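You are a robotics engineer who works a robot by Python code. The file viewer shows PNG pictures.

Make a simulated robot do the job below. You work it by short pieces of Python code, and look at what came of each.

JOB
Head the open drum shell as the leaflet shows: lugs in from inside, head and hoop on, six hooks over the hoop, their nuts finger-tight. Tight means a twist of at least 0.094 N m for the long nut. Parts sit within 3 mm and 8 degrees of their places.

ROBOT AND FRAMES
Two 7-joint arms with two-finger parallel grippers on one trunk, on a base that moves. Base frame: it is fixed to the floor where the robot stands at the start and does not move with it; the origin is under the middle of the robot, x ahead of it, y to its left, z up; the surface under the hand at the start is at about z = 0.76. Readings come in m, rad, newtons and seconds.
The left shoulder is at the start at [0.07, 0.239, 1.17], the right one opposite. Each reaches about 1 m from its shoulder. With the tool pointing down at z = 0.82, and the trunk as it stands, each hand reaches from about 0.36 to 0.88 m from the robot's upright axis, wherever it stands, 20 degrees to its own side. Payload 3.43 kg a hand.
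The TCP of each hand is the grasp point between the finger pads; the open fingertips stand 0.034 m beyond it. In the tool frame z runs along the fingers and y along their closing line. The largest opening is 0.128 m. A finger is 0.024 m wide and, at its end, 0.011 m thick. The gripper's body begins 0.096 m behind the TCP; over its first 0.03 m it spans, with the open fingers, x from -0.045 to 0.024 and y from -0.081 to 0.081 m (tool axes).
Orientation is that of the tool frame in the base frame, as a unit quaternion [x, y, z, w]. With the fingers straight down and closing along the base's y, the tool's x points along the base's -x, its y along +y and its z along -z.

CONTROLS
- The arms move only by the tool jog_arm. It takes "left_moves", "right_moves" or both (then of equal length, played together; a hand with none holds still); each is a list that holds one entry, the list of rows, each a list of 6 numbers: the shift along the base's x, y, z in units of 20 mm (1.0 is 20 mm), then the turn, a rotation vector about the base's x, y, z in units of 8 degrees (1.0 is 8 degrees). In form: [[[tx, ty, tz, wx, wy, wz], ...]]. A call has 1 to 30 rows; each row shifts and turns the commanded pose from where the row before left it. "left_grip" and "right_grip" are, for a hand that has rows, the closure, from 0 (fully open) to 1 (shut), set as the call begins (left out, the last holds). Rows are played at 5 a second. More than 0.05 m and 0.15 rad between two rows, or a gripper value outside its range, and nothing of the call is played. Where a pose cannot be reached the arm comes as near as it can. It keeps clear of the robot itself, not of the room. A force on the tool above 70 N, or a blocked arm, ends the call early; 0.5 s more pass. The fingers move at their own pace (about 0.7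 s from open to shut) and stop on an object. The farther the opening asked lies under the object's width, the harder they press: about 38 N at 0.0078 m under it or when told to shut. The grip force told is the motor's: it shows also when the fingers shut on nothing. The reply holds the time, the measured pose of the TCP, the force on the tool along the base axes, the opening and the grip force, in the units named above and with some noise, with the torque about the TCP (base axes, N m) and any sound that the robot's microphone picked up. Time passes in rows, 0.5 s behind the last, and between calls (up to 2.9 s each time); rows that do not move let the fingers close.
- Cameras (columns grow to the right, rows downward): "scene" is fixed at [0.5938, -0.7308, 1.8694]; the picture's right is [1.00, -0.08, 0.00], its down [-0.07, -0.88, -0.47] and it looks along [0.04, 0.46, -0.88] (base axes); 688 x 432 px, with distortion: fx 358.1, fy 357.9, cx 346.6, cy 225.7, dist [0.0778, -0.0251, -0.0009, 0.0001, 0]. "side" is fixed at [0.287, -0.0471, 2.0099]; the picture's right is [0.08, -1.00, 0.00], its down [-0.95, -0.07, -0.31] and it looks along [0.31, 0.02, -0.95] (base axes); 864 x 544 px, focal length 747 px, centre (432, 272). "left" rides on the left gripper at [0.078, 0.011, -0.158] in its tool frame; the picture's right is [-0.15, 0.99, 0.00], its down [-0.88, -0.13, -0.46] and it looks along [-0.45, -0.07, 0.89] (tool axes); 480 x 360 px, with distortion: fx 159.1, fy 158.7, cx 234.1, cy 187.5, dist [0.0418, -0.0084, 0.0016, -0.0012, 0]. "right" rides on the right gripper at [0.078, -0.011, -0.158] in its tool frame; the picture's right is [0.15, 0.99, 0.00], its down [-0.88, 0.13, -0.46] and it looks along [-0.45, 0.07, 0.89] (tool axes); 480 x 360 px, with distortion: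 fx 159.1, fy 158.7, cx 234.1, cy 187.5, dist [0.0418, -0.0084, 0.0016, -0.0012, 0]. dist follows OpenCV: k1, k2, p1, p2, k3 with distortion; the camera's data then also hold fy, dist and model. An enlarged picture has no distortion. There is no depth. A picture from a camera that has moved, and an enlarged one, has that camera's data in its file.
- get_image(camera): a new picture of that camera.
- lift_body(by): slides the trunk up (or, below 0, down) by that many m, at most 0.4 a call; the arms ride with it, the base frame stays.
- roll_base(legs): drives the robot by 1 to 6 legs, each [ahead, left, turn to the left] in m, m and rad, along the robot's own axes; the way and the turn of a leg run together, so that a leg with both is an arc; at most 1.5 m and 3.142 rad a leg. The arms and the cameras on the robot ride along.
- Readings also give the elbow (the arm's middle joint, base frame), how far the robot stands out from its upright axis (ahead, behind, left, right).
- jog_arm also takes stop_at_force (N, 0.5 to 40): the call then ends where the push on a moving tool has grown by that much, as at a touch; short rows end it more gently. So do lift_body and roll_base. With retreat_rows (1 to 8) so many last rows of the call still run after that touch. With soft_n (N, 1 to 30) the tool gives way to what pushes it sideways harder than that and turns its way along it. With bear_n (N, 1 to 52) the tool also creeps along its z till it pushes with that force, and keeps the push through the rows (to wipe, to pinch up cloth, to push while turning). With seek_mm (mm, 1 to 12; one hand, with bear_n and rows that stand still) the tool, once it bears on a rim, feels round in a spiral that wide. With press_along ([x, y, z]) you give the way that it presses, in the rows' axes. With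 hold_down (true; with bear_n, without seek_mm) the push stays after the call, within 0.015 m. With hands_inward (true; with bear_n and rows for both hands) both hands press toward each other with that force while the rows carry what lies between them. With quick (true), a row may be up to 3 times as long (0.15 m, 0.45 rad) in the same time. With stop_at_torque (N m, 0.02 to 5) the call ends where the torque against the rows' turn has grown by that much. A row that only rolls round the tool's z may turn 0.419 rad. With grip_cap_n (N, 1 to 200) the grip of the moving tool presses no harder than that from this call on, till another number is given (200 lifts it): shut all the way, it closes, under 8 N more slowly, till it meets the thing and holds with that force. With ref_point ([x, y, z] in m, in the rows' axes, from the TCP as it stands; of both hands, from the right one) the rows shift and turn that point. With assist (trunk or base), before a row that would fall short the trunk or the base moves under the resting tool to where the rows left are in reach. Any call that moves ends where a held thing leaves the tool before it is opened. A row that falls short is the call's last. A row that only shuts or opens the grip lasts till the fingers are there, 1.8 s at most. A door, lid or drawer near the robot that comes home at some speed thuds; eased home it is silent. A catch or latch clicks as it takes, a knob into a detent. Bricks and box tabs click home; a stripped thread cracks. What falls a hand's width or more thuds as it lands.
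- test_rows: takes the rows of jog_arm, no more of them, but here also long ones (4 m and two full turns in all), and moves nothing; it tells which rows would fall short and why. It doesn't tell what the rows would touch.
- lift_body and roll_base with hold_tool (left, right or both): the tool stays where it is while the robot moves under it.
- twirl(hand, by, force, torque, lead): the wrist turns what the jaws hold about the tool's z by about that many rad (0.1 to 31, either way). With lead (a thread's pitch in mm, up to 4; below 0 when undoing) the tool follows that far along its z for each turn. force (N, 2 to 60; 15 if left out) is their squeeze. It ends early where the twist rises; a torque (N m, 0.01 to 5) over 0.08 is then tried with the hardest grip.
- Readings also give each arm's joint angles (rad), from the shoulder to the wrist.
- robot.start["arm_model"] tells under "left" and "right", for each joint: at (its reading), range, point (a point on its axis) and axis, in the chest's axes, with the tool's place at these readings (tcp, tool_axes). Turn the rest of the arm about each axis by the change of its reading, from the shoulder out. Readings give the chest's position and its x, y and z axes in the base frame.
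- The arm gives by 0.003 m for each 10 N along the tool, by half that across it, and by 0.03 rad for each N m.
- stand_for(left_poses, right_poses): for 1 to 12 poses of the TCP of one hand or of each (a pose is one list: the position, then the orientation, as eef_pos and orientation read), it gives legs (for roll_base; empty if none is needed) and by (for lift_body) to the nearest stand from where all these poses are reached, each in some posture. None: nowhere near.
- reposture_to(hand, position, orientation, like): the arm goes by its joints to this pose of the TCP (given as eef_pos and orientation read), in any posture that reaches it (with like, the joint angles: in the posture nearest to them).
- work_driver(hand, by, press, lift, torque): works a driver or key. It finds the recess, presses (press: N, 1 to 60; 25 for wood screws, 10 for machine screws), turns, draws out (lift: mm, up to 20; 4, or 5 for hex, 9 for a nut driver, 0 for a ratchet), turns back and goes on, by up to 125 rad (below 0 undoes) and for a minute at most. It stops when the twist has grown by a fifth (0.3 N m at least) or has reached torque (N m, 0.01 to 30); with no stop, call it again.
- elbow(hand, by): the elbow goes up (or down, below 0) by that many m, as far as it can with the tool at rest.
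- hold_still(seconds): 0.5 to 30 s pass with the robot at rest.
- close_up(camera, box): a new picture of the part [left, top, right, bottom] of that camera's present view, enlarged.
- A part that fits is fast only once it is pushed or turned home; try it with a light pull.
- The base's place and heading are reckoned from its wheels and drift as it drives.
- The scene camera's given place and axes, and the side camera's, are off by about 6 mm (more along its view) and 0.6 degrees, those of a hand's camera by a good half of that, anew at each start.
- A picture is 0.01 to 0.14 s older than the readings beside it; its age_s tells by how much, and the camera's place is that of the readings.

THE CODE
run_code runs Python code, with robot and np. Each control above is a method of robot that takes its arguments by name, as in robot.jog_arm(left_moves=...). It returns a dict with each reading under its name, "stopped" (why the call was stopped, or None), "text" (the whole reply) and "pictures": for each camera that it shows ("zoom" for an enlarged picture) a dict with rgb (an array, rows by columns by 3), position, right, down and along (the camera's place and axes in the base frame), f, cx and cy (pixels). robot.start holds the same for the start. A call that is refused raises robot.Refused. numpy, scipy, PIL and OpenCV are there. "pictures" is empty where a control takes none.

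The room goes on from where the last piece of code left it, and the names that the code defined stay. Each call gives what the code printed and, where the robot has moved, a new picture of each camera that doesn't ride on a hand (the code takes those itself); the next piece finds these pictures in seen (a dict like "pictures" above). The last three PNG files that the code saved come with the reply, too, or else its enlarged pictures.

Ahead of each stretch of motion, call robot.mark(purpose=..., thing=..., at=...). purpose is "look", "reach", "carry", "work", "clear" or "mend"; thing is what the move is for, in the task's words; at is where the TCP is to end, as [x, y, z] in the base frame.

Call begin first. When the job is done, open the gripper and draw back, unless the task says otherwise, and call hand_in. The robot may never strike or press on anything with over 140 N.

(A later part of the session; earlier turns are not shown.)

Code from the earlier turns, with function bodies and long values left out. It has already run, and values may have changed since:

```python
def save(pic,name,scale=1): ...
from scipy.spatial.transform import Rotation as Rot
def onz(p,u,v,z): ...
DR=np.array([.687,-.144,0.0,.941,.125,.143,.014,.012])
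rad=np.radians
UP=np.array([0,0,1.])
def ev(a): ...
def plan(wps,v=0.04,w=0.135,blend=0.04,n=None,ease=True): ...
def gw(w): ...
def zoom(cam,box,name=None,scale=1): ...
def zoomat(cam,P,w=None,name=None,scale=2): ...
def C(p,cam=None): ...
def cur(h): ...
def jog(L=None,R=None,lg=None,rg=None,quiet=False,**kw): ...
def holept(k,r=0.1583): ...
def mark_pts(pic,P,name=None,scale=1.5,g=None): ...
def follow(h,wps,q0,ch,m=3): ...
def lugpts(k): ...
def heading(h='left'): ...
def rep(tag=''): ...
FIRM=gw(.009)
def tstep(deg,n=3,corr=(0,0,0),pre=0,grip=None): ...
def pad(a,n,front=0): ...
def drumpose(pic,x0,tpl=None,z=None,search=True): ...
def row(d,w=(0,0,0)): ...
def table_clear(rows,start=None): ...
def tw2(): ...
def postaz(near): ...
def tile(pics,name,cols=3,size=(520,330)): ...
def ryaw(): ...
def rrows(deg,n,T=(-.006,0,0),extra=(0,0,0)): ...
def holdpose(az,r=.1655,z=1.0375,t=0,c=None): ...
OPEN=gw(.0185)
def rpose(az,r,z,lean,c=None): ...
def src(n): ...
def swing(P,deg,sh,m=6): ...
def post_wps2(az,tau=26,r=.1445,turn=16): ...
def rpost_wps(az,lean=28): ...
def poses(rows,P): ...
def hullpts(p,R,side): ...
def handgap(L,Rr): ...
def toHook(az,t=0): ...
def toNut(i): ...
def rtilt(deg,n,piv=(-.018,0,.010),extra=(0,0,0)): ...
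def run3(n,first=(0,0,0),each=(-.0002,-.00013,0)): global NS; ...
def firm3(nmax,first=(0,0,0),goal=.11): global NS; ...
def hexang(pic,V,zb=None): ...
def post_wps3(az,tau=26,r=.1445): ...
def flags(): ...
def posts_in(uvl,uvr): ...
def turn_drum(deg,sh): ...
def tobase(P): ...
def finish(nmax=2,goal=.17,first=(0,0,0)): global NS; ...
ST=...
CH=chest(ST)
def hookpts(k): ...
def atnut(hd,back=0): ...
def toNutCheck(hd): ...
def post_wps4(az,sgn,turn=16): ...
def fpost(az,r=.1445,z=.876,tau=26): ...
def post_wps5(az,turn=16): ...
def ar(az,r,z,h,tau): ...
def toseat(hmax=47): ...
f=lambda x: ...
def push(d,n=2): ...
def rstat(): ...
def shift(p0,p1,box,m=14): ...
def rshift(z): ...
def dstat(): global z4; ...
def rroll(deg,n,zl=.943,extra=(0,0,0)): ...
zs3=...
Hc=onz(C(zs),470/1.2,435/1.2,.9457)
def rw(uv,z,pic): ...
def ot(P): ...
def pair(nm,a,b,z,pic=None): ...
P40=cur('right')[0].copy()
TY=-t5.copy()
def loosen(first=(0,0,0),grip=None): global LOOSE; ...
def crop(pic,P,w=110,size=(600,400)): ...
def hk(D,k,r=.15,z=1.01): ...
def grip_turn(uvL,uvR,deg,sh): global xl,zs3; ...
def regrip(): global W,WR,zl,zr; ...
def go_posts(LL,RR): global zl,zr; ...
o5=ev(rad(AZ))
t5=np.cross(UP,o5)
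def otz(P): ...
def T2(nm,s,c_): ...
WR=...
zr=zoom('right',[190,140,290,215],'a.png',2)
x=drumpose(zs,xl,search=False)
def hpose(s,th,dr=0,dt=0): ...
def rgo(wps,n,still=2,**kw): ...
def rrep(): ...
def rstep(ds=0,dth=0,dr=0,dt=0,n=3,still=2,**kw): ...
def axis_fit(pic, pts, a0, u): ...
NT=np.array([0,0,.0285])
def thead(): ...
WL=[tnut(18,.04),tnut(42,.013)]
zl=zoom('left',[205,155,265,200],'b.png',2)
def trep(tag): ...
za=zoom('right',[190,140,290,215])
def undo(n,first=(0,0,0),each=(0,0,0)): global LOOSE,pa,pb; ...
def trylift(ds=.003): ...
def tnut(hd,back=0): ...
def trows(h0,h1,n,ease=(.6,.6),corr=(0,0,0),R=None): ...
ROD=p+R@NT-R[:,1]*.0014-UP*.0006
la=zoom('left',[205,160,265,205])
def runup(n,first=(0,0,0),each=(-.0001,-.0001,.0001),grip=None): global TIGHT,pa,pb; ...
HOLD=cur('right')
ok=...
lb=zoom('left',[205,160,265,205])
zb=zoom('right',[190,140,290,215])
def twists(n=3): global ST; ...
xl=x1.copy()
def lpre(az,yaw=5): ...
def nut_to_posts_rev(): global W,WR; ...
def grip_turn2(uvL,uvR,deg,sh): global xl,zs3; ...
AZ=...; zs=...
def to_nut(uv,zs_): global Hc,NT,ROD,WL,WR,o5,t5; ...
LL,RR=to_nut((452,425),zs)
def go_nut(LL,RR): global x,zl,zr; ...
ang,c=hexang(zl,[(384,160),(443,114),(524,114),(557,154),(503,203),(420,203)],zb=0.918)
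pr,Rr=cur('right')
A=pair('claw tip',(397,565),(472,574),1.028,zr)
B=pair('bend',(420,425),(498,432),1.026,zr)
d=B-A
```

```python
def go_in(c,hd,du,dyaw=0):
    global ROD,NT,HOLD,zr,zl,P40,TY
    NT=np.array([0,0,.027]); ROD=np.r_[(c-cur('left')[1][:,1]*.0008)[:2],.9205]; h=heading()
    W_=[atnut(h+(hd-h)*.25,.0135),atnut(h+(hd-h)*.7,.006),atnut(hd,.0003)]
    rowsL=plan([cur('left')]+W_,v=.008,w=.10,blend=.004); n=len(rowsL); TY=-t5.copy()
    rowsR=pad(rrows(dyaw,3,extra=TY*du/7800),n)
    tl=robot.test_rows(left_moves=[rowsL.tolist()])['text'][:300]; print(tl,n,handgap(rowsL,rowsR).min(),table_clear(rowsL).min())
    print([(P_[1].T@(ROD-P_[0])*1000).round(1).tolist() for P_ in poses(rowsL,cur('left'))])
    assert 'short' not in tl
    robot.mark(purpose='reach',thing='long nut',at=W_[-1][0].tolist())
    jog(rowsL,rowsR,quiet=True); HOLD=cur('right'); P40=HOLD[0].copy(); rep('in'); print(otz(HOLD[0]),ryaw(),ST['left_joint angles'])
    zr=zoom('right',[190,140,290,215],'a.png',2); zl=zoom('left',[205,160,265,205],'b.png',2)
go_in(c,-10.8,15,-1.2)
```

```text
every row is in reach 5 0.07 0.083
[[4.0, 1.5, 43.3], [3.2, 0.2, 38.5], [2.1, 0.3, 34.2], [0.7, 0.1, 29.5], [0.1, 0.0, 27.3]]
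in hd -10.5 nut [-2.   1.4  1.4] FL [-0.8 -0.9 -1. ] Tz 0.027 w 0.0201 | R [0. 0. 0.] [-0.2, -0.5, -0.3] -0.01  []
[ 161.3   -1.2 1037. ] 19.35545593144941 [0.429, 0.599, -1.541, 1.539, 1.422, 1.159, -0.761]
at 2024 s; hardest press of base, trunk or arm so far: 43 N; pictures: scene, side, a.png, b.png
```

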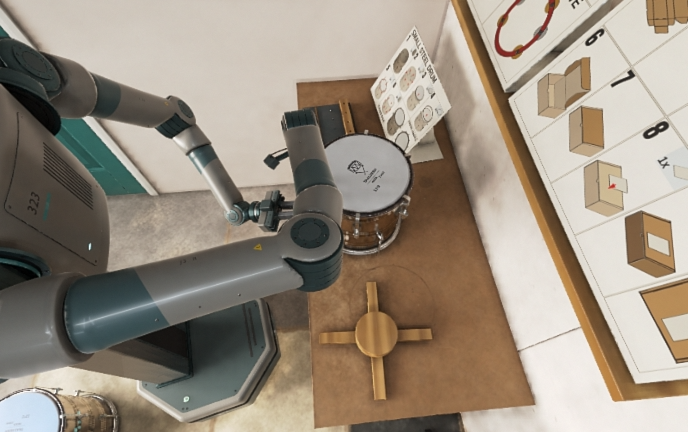

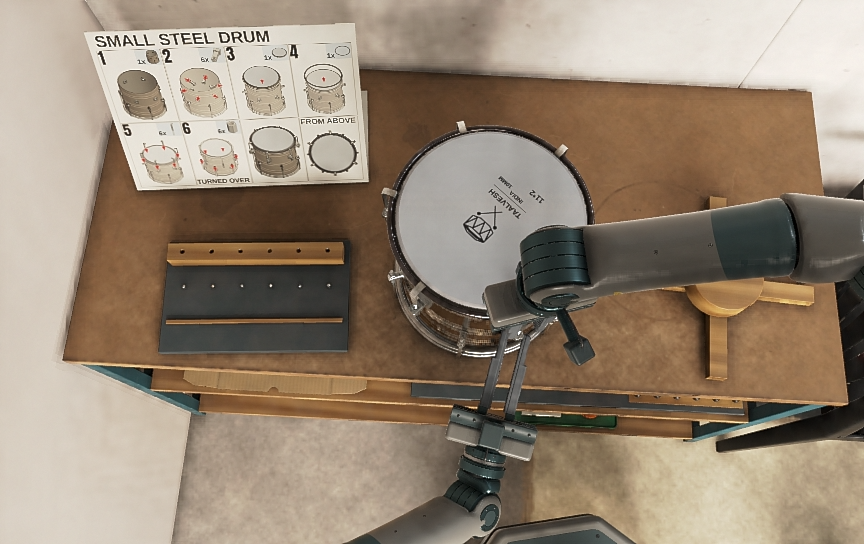

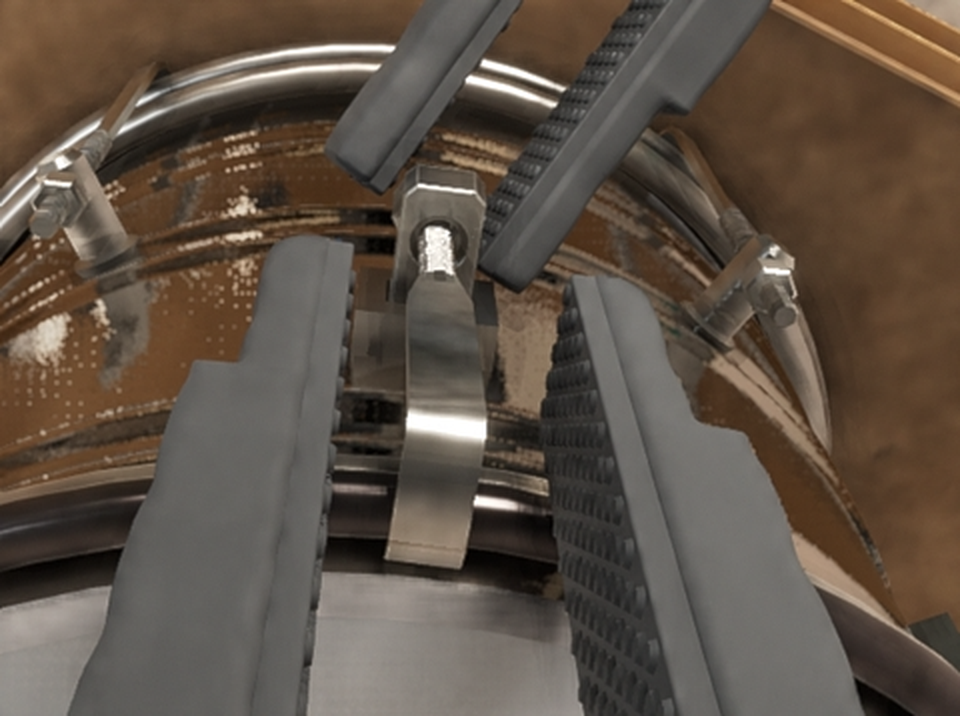

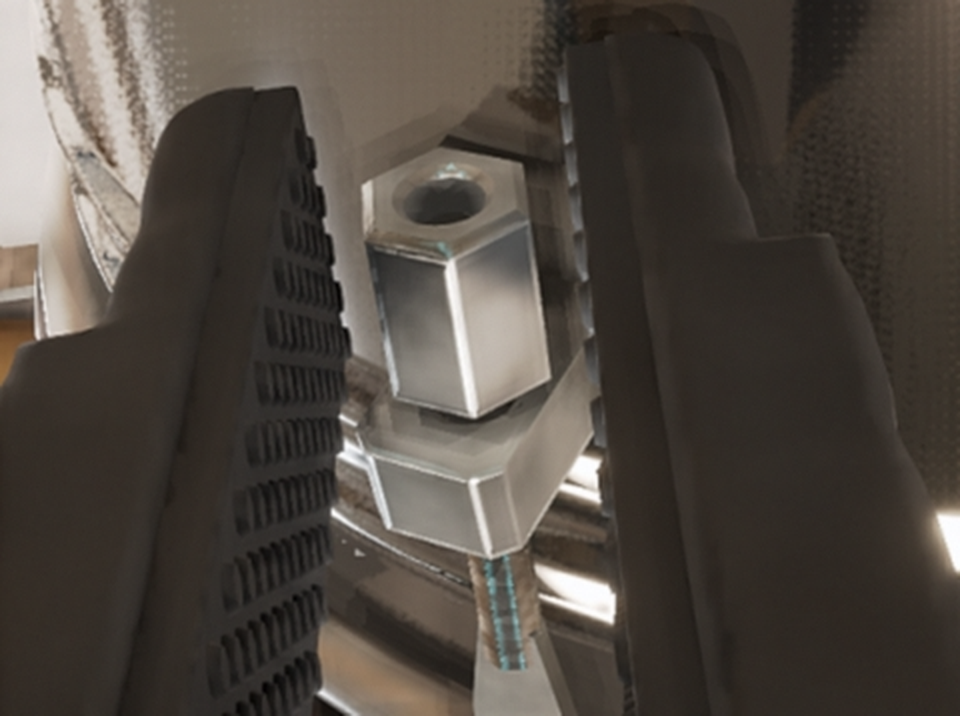

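```python
def check(d):
    global za,la,zb,lb,ok
    robot.mark(purpose='work',thing='long nut',at=atnut(heading()+12)[0].tolist())
    jog([row(d),np.zeros(6),np.zeros(6),np.zeros(6)],np.zeros((4,6)),lg=1,rg=1,quiet=True); rep('grip'); rstat()
    za=zoom('right',[190,140,290,215]); la=zoom('left',[205,160,265,205])
    if ST['left_gripper_width']<.0126 and np.linalg.norm(ST['left_mean force'])<6:
        tw=tstep(11,n=3,grip=1); rstat()
    zb=zoom('right',[190,140,290,215]); lb=zoom('left',[205,160,265,205])
    tile([za,zb,la,lb],'a.png',2,(800,600))
p,R=cur('left'); check(ev(rad(heading()))*.0013-R[:,1]*.0003-UP*.0005)
```

```text
grip hd -10.5 nut [-1.9  1.5  1.3] FL [-3.63  2.6  -0.28] Tz -0.089 w 0.012 | R [-0.2 -0.1  0.2] [0.98, -2.14, 0.12] 0.02  []
   R along -0.03 [-0.2 -0.1  0.2] Fy -2.3 [ 0.98 -2.14  0.12] [-0.1, 0.02, 0.02] w 0.009
hd -0.7 twist L 0.348 R 0.280 F [-4.    1.51  0.  ] [1.94, -2.38, 0.26] w 0.0128 38.1  []
   R along -0.50 [ 0.1 -0.5  0.2] Fy -2.9 [ 1.94 -2.38  0.26] [-0.16, -0.08, 0.28] w 0.009
at 2027 s; hardest press of base, trunk or arm so far: 43 N; pictures: scene, side, a.png
```

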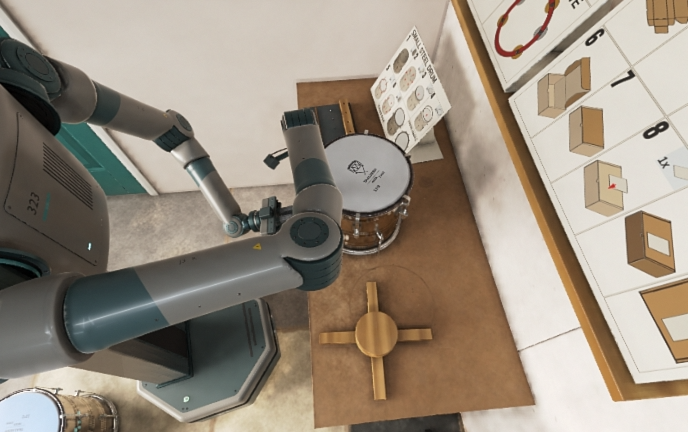

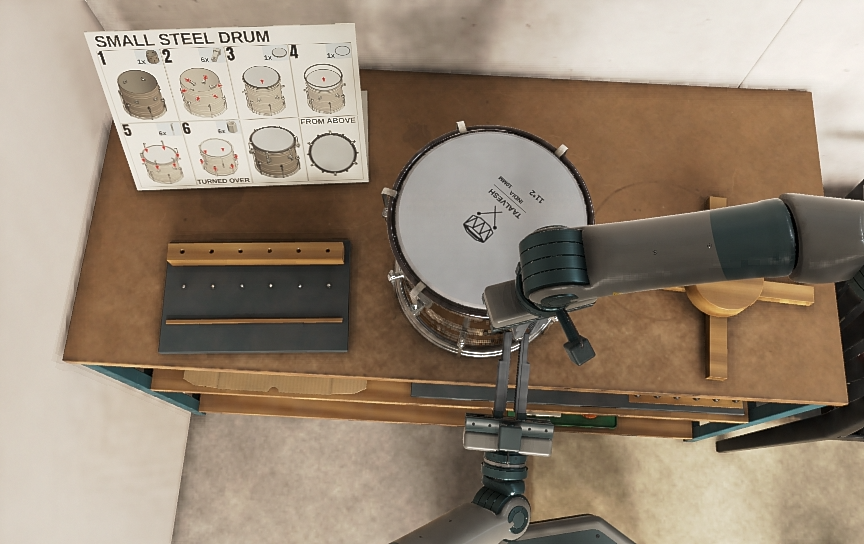

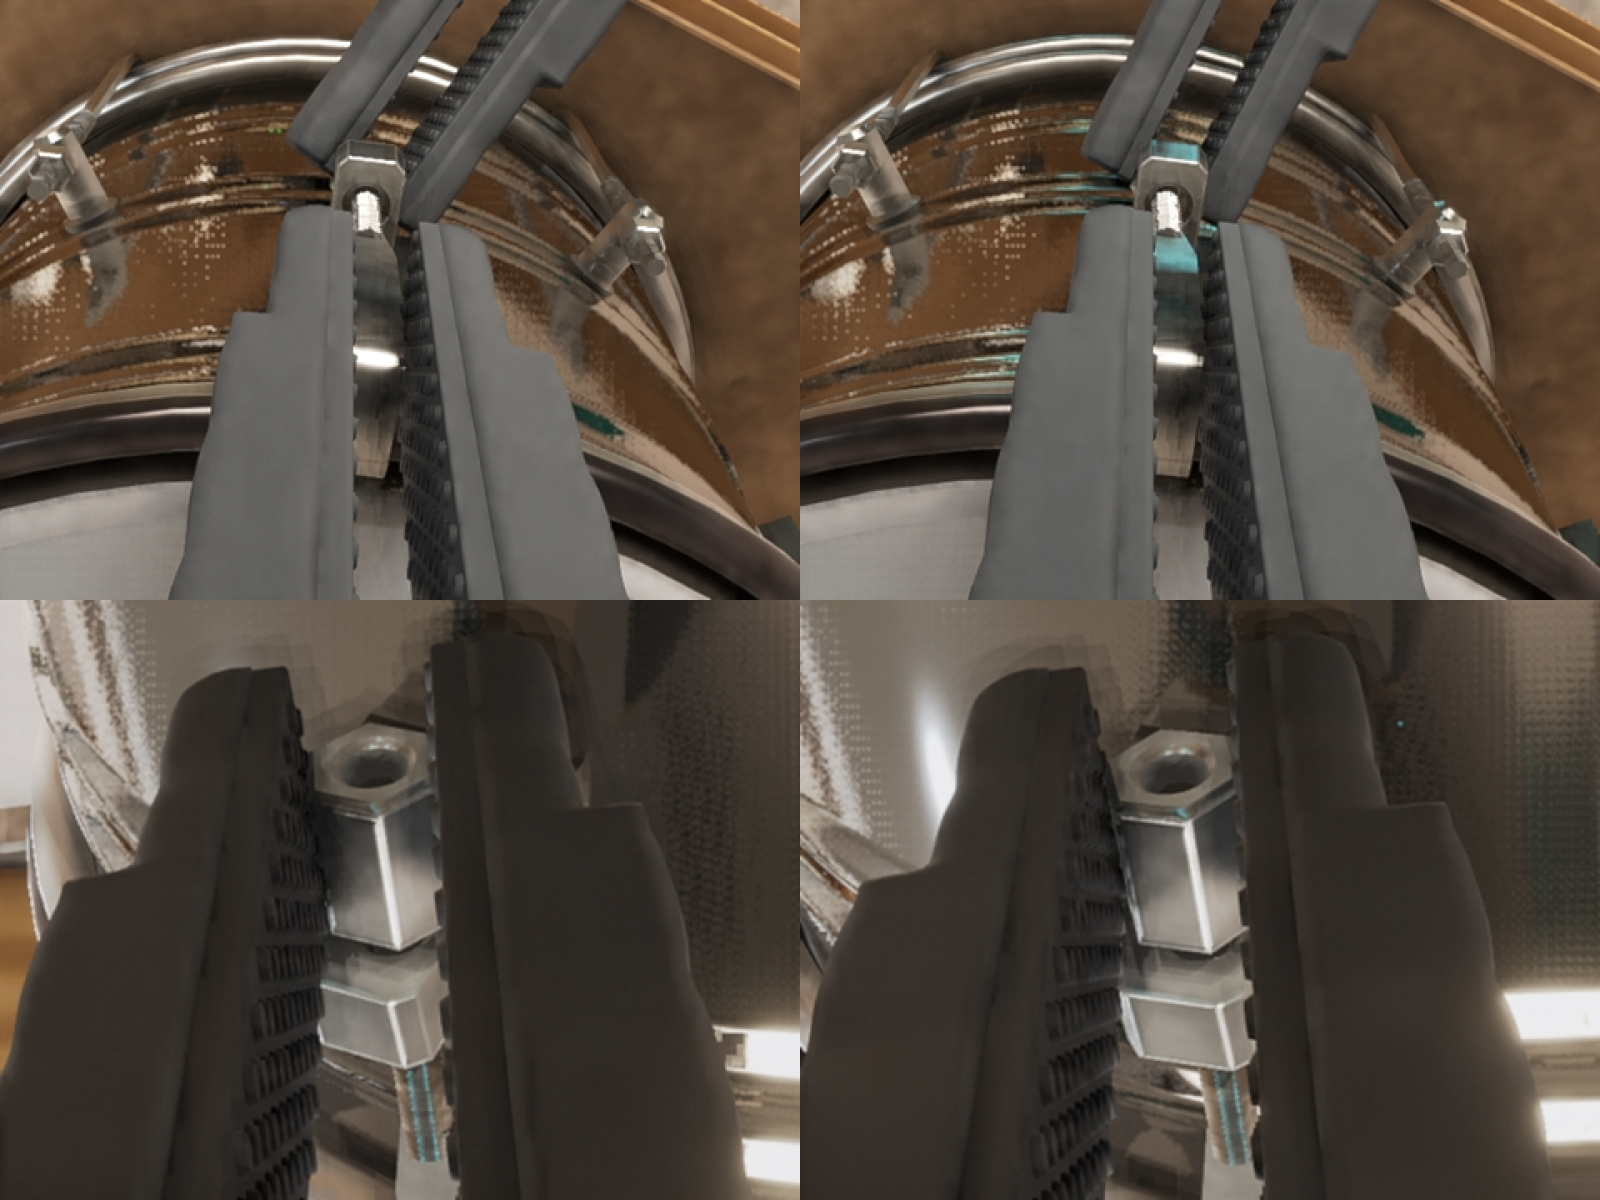

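```python
z_=zoomat('side',np.r_[DR[:2],1.02],w=250); x1=drumpose(z_,x,search=False); DR[:3]+=x1-xl; xl=x1.copy(); print(DR[:2],np.degrees(DR[2])%360)
LL,RR=nut_to_posts_rev()
go_posts(LL,RR)
z1a=zoomat('side',holept(1)+UP*.055,w=72); mark_pts(z1a,np.r_[lugpts(1),hookpts(1)],'c.png',1.2); print(ST['clock'])
```

```text
drum [ 0.7023 -0.1077] deg -581.19 corr 0.99
[ 0.6932 -0.1039] 139.71416390701643
109.21416390701643 169.21416390701643
every row is in reach 20 11 0.067 0.099
[0.148, 0.169, 0.184, 0.185, 0.187, 0.187, 0.188, 0.189, 0.188, 0.186, 0.186, 0.186, 0.185, 0.185, 0.181, 0.175, 0.174, 0.174]
[0.125, 0.142, 0.159, 0.172, 0.185, 0.197, 0.194, 0.187, 0.18, 0.176, 0.174]
   [ 0.32  0.55 -1.48  1.57  1.46  1.27 -0.92] 0.0001 [0.11  0.086 1.029]
   [ 0.3   0.57 -1.48  1.6   1.47  1.28 -0.94] 0.0 [0.1   0.091 1.03 ]
   [ 0.44  0.89 -1.45  2.09  2.45  0.96 -1.52] 0.0 [0.09  0.199 1.123]
   [ 0.52  1.08 -1.33  1.85  2.25  0.18 -1.29] 0.0001 [0.07  0.248 1.195]
   [ 0.39  0.9  -0.76  1.38  2.22 -0.7  -1.54] 0.0 [0.088 0.209 1.136]
   [ 0.82  0.59 -0.83  0.53  2.19 -1.39 -1.92] 0.0002 [0.265 0.141 1.154]
   [ 0.92  0.44 -0.87  0.25  2.14 -1.5  -2.06] 0.0115 [0.34  0.078 1.176]
   [ 0.48  0.78 -0.78  1.25  2.17 -0.79 -1.57] 0.0001 [0.133 0.182 1.116]
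   [ 0.51  0.97 -1.22  1.69  1.91  0.01 -1.  ] 0.0001 [0.097 0.225 1.162]
   [ 0.76  0.88 -1.74  1.93  2.48  0.8  -1.33] 0.0001 [0.161 0.214 1.172]
every row is in reach every row is in reach
(None, [])
left [ 0.0005 -0.0001 -0.0002] [ 0.6 -0.3  0.7] [-0.2, -0.9, -0.7] [0.801, 0.651, -0.92, 0.686, 2.269, -1.286, -1.869]
right [-0.0004 -0.001   0.0016] [ 0.6 -0.1 -0.6] [-0.3, 0.0, -0.2] [1.306, -0.335, -2.009, 1.309, -2.155, 1.461, -0.885]
2032.1
at 2032 s; hardest press of base, trunk or arm so far: 43 N; pictures: scene, side, a.png, b.png, c.png
```

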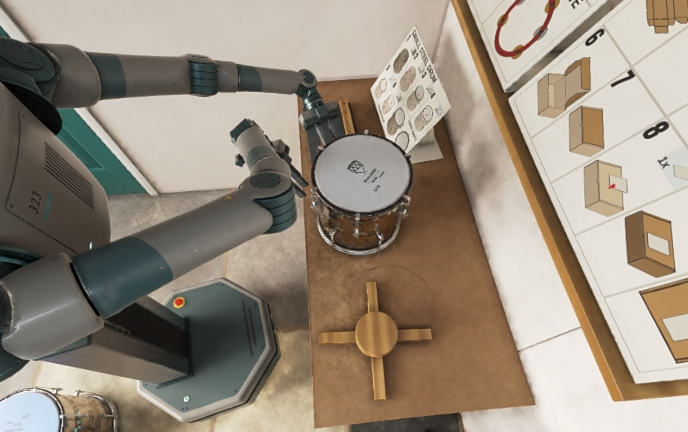

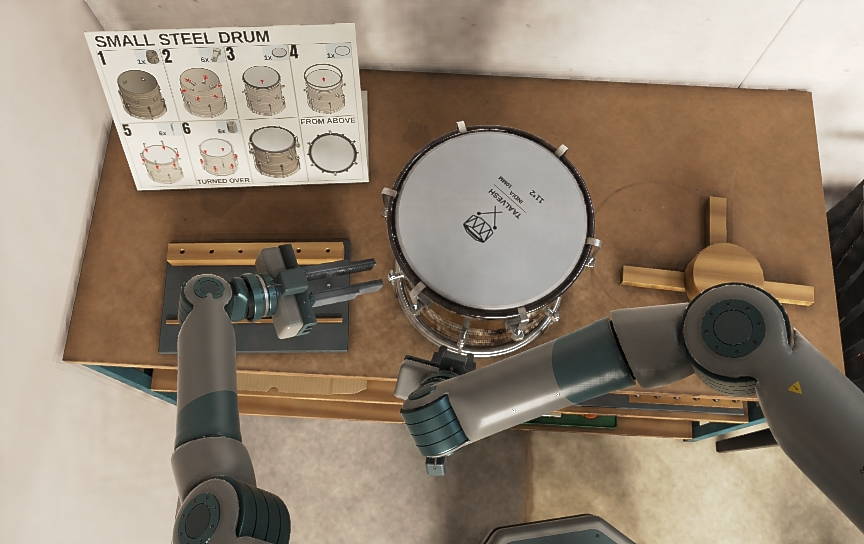

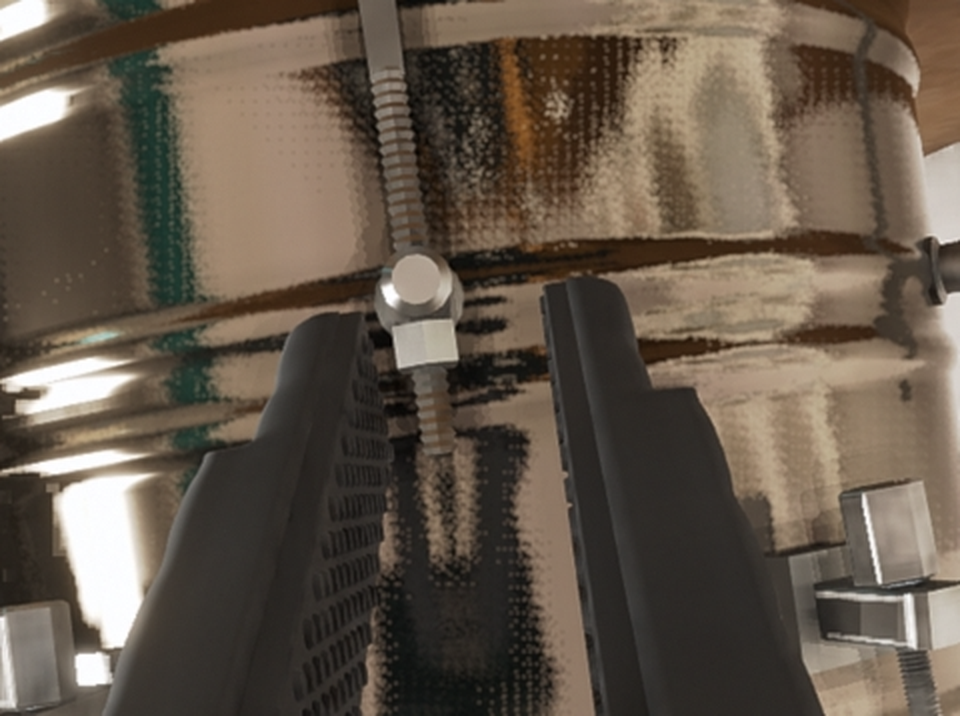

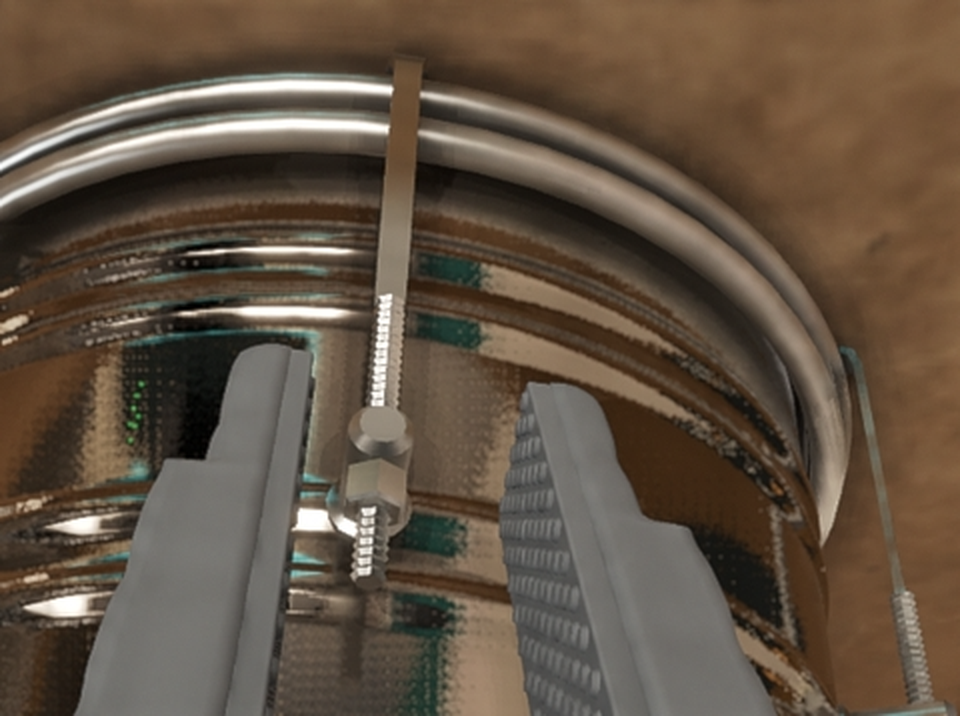

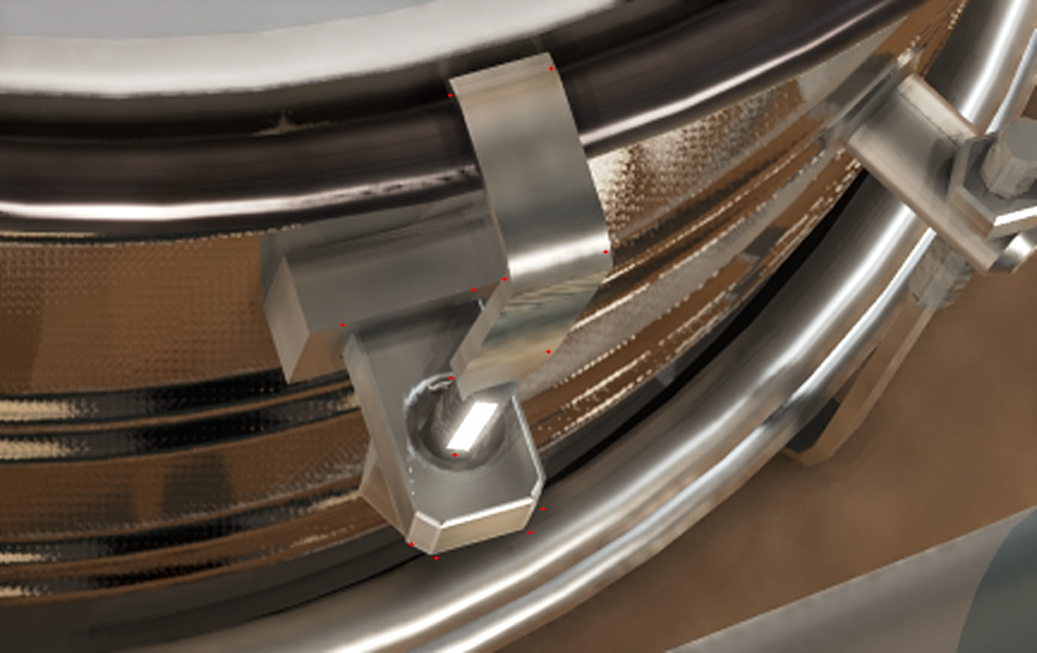

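```python
if grip_turn2((415,279),(380,429),60.5,(0,-.001,0)):
    AZ=(np.degrees(DR[2])+0)%360; print(AZ)
    zs=zoomat('side',holept(0)+UP*.02,w=72); mark_pts(zs,np.r_[lugpts(0),hookpts(0)],'a.png',1.2); save(zs3,'b.png',1)
```

```text
left post [0.6354 0.0512 0.8755] side -3.1
[-10.5  -1.5  62.9]
[0.2, -0.2, 0.2] [0.0, -0.2, 0.7] (None, []) [ 0.0013  0.0029 -0.0025]
left [0.6336 0.0614 0.8888] [-3.93, -1.19, 1.12] [-0.08, -0.01, -0.02] 0.0107 37.7
right [ 0.5251 -0.0728  0.8933] [2.36, 1.85, -0.11] [0.02, -0.07, -0.01] 0.011 38.2
every row is in reach
(None, [])
left [ 0.5216 -0.0763  0.8883] [1.8, 4.4, -0.6] [0.18, 0.14, -0.44] 0.0107 [0.658, 0.881, -1.599, 1.955, 2.527, 0.78, -1.449]
right [ 0.5803 -0.2377  0.893 ] [-3.2, -3.9, 1.4] [-0.32, 0.06, -0.28] 0.011 [1.414, 0.265, -2.194, 1.778, -2.512, 0.794, -1.714]
drum [ 0.703  -0.1088] deg -522.47 corr 0.97
hoop [ 0.6925 -0.1078  0.1478] 97 rms 0.00031
[ 0.693  -0.1088] [198.4, 258.4, 318.4, 18.4, 78.4, 138.4]
198.42746979532933
at 2042 s; hardest press of base, trunk or arm so far: 43 N; pictures: scene, side, c.png, a.png, b.png
```

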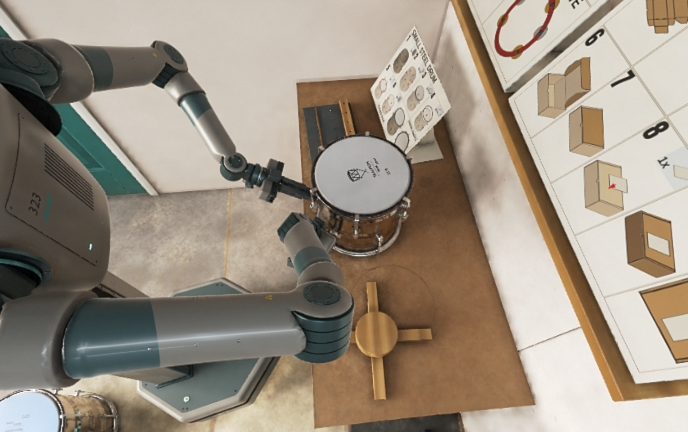

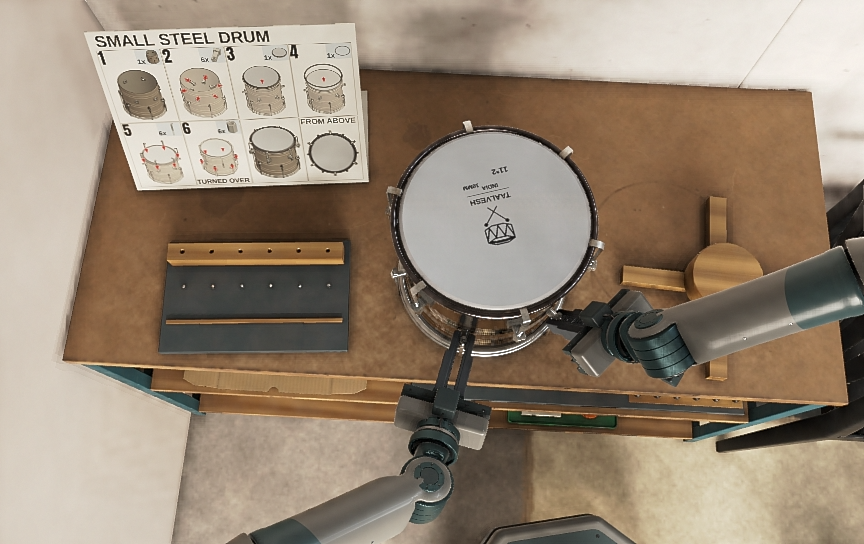

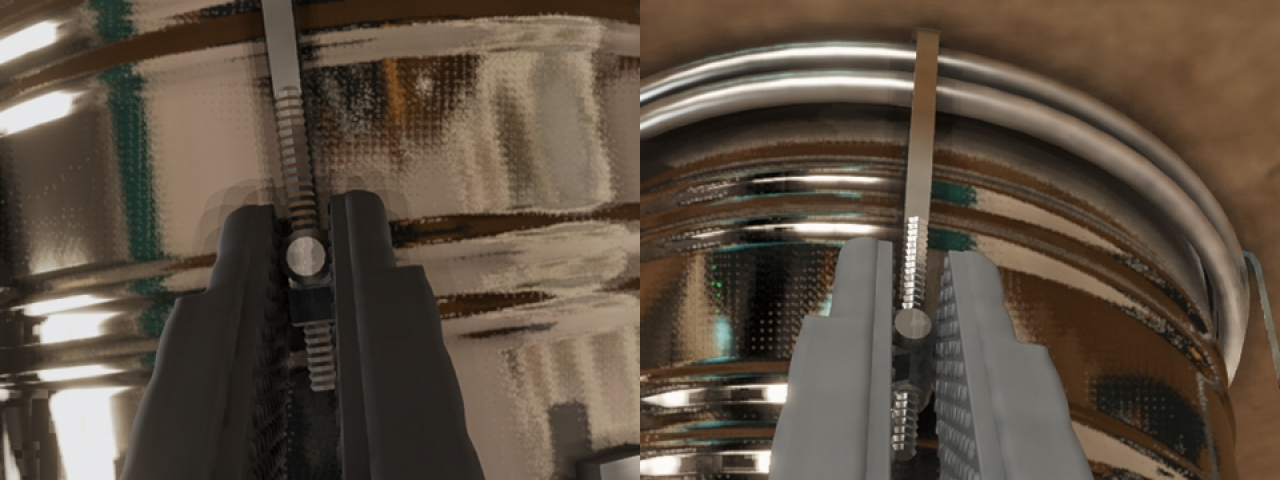

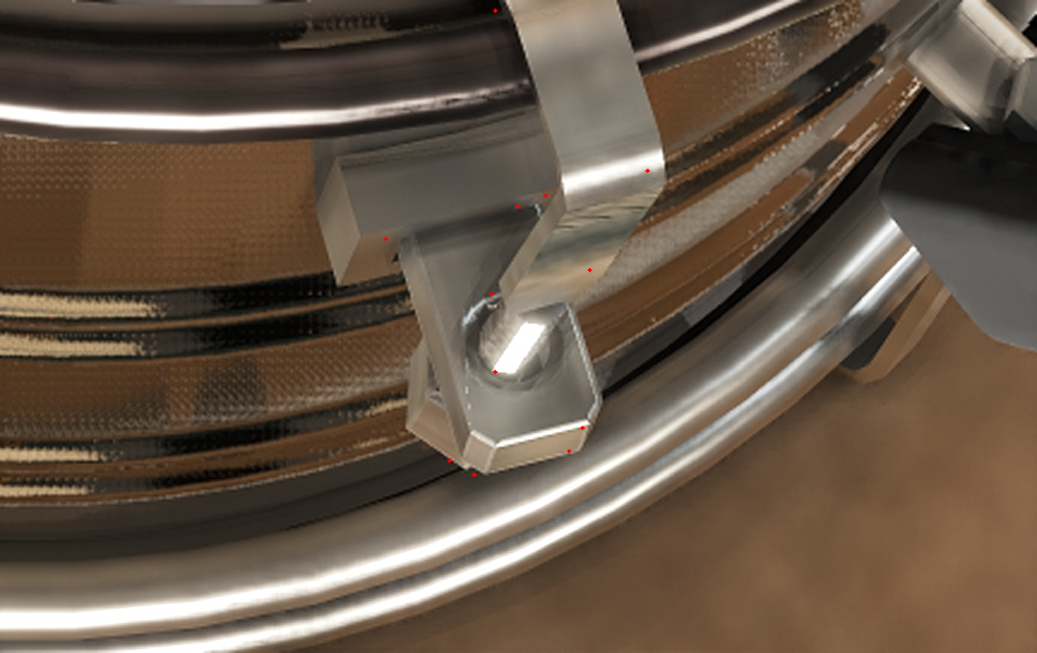

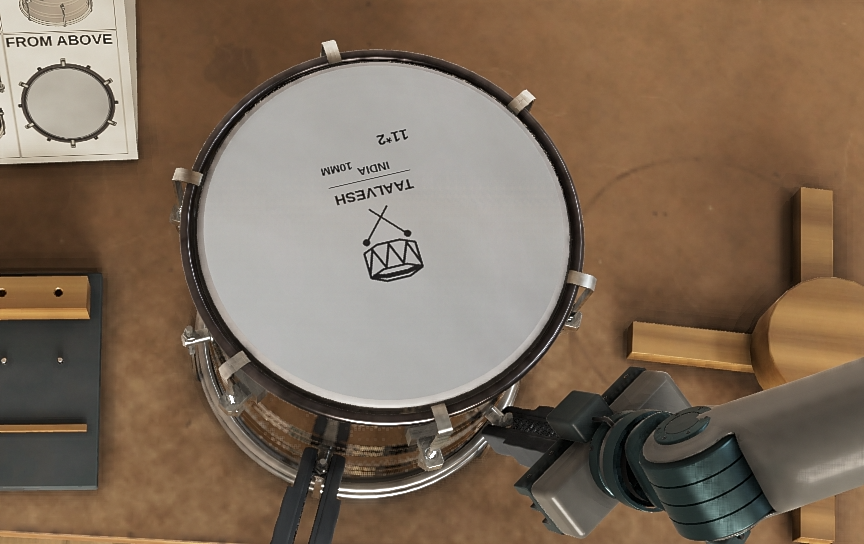

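```python
DR[2]+=rad(.6); AZ=np.degrees(DR[2])%360
LL,RR=to_nut((514,345),zs)
go_nut(LL,RR)
```

```text
hole [ 0.5458 -0.1606  0.9457] [156.1   1.  945.7]
every row is in reach 17 15 13 [0.088 0.088 0.094 0.1   0.107 0.107 0.105 0.102 0.088 0.078 0.074 0.076 0.082 0.077 0.072 0.069 0.069] 0.118
[0.15, 0.158, 0.166, 0.174, 0.177, 0.184, 0.191, 0.192, 0.193, 0.192, 0.191, 0.189, 0.186, 0.171, 0.163]
[(0.165, 0.874, 228.0), (0.175, 0.886, 228.0), (0.185, 0.897, 227.0), (0.187, 0.905, 226.0), (0.191, 0.921, 223.0), (0.197, 0.943, 220.0), (0.199, 0.959, 217.0), (0.198, 0.971, 213.0), (0.197, 0.984, 208.0), (0.198, 0.997, 204.0), (0.192, 1.006, 201.0), (0.173, 1.005, 200.0), (0.165, 1.004, 199.0)]
   [ 0.62  0.93 -1.6   2.06  2.52  0.88 -1.46] 0.0001 [0.121 0.219 1.159]
   [ 0.44  0.83 -1.56  2.02  2.18  1.07 -1.32] 0.0 [0.099 0.184 1.106]
   [ 0.31  0.49 -1.52  1.59  1.56  1.43 -1.08] 0.0001 [0.114 0.061 1.014]
   [ 0.34  0.47 -1.5   1.55  1.59  1.4  -1.06] 0.0001 [0.13  0.057 1.016]
   [ 0.37  0.46 -1.49  1.52  1.6   1.38 -1.04] 0.0 [0.14  0.054 1.017]
   [ 0.31  0.3  -1.39  1.43  1.65  1.56 -1.21] 0.0 [ 0.143 -0.012  0.991]
   [ 0.3   0.06 -1.25  1.2   1.67  1.8  -1.3 ] 0.0 [ 0.17  -0.108  0.982]
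(None, [])
left [-0.0005 -0.0009  0.0026] [-0.4 -0.2  0.2] [0.1, -0.9, 0.9] [0.344, 0.466, -1.511, 1.573, 1.588, 1.417, -1.075]
right [0.0009 0.0011 0.0004] [0.8 0.2 0.3] [0.3, -0.7, 0.0] [1.618, 0.023, -1.941, 1.552, -1.515, 1.189, -1.744]
drum [ 0.703  -0.1089] deg -522.39 corr 0.99
[ 0.     -0.      0.0014] 19.35604544908968
at 2047 s; hardest press of base, trunk or arm so far: 43 N; pictures: scene, side, a.png, b.png
```

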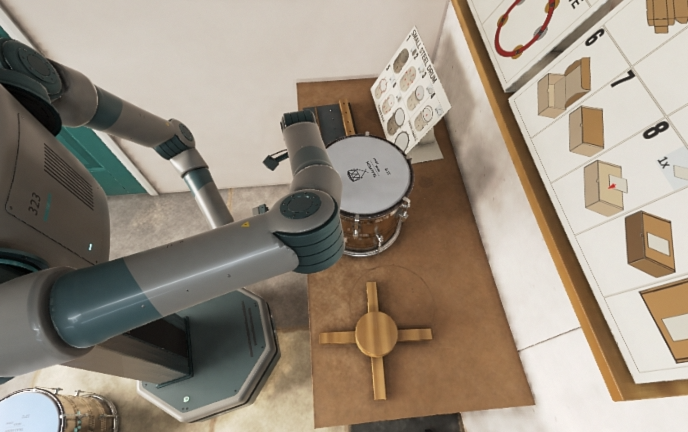

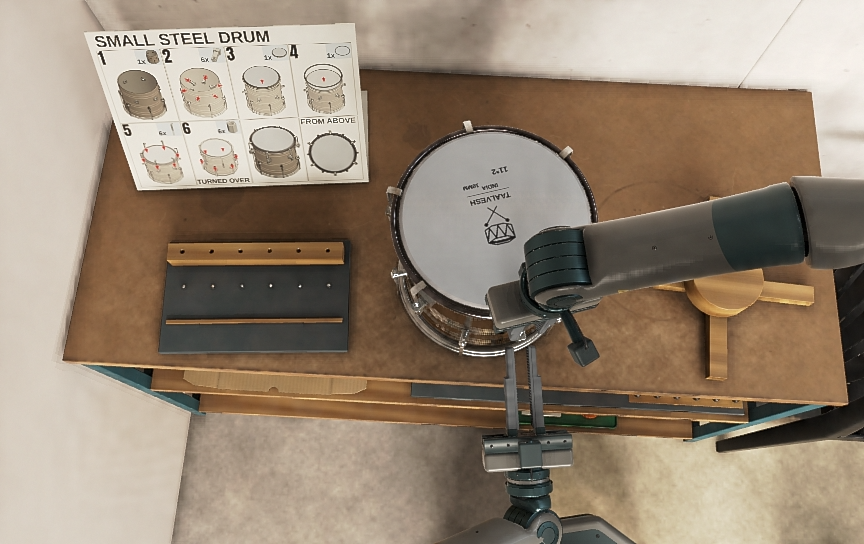

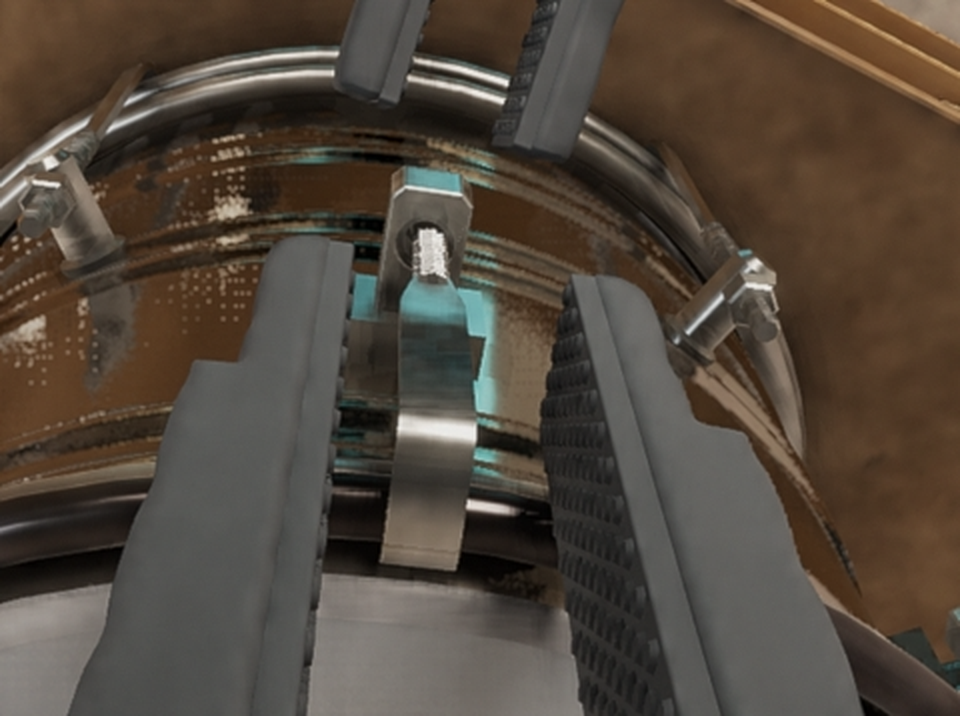

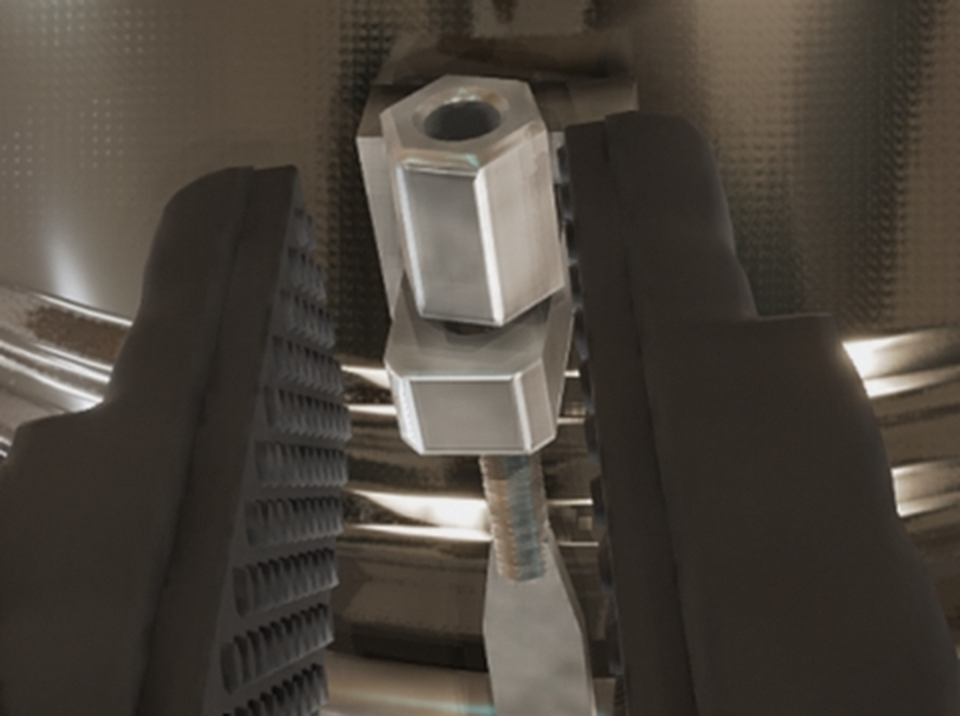

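```python
ang,c=hexang(zl,[(381,113),(448,74),(526,83),(545,127),(482,168),(400,163)],zb=0.918)
p,R=cur('left'); print(c.round(4),(c-ROD).round(4),heading(),otz(c))
pr,Rr=cur('right'); print('tcp',otz(pr))
A=pair('claw tip',(380,562),(458,570),1.028,zr); B=pair('bend',(397,425),(476,432),1.026,zr); d=B-A; print('claw axis yaw',np.degrees(np.arctan2(d@t5,d@o5)))
print('hole',otz(rw((425,245),.9457,zr)))
hd=(ang+13)%60-13; print(hd)
assert hd<20
go_in(c,hd,-7,-.5)
```

```text
centre in tool [0.0104 0.003  0.0433] radius 0.0072 vertex headings [np.float64(-60.7), np.float64(-0.7), np.float64(59.3)]
[ 0.5428 -0.1581  0.918 ] [ 0.0005  0.0025 -0.0025] 8.35130152919926 [158.1  -2.4 918. ]
tcp [ 163.6    0.4 1037.9]
claw tip mid r,t [141.6  -0.1] len 10.1 yaw 1.1
bend mid r,t [160.4   0.5] len 9.9 yaw 2.4
claw axis yaw 1.771882296913367
hole [156.3  -0.3 945.7]
-0.7286142349752751
every row is in reach 4 0.068 0.097
[[6.0, 1.2, 42.1], [2.8, 0.1, 36.7], [0.9, 0.1, 30.3], [0.1, 0.0, 27.3]]
in hd -0.3 nut [-1.8  1.   1.1] FL [-0.1  0.1  0.1] Tz -0.043 w 0.0196 | R [0. 0. 0.] [0.7, -0.1, -0.4] 0.02  []
[ 162.    -0.2 1038.2] 18.77235325675042 [0.417, 0.531, -1.569, 1.552, 1.559, 1.312, -0.934]
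at 2049 s; hardest press of base, trunk or arm so far: 43 N; pictures: scene, side, a.png, b.png
```

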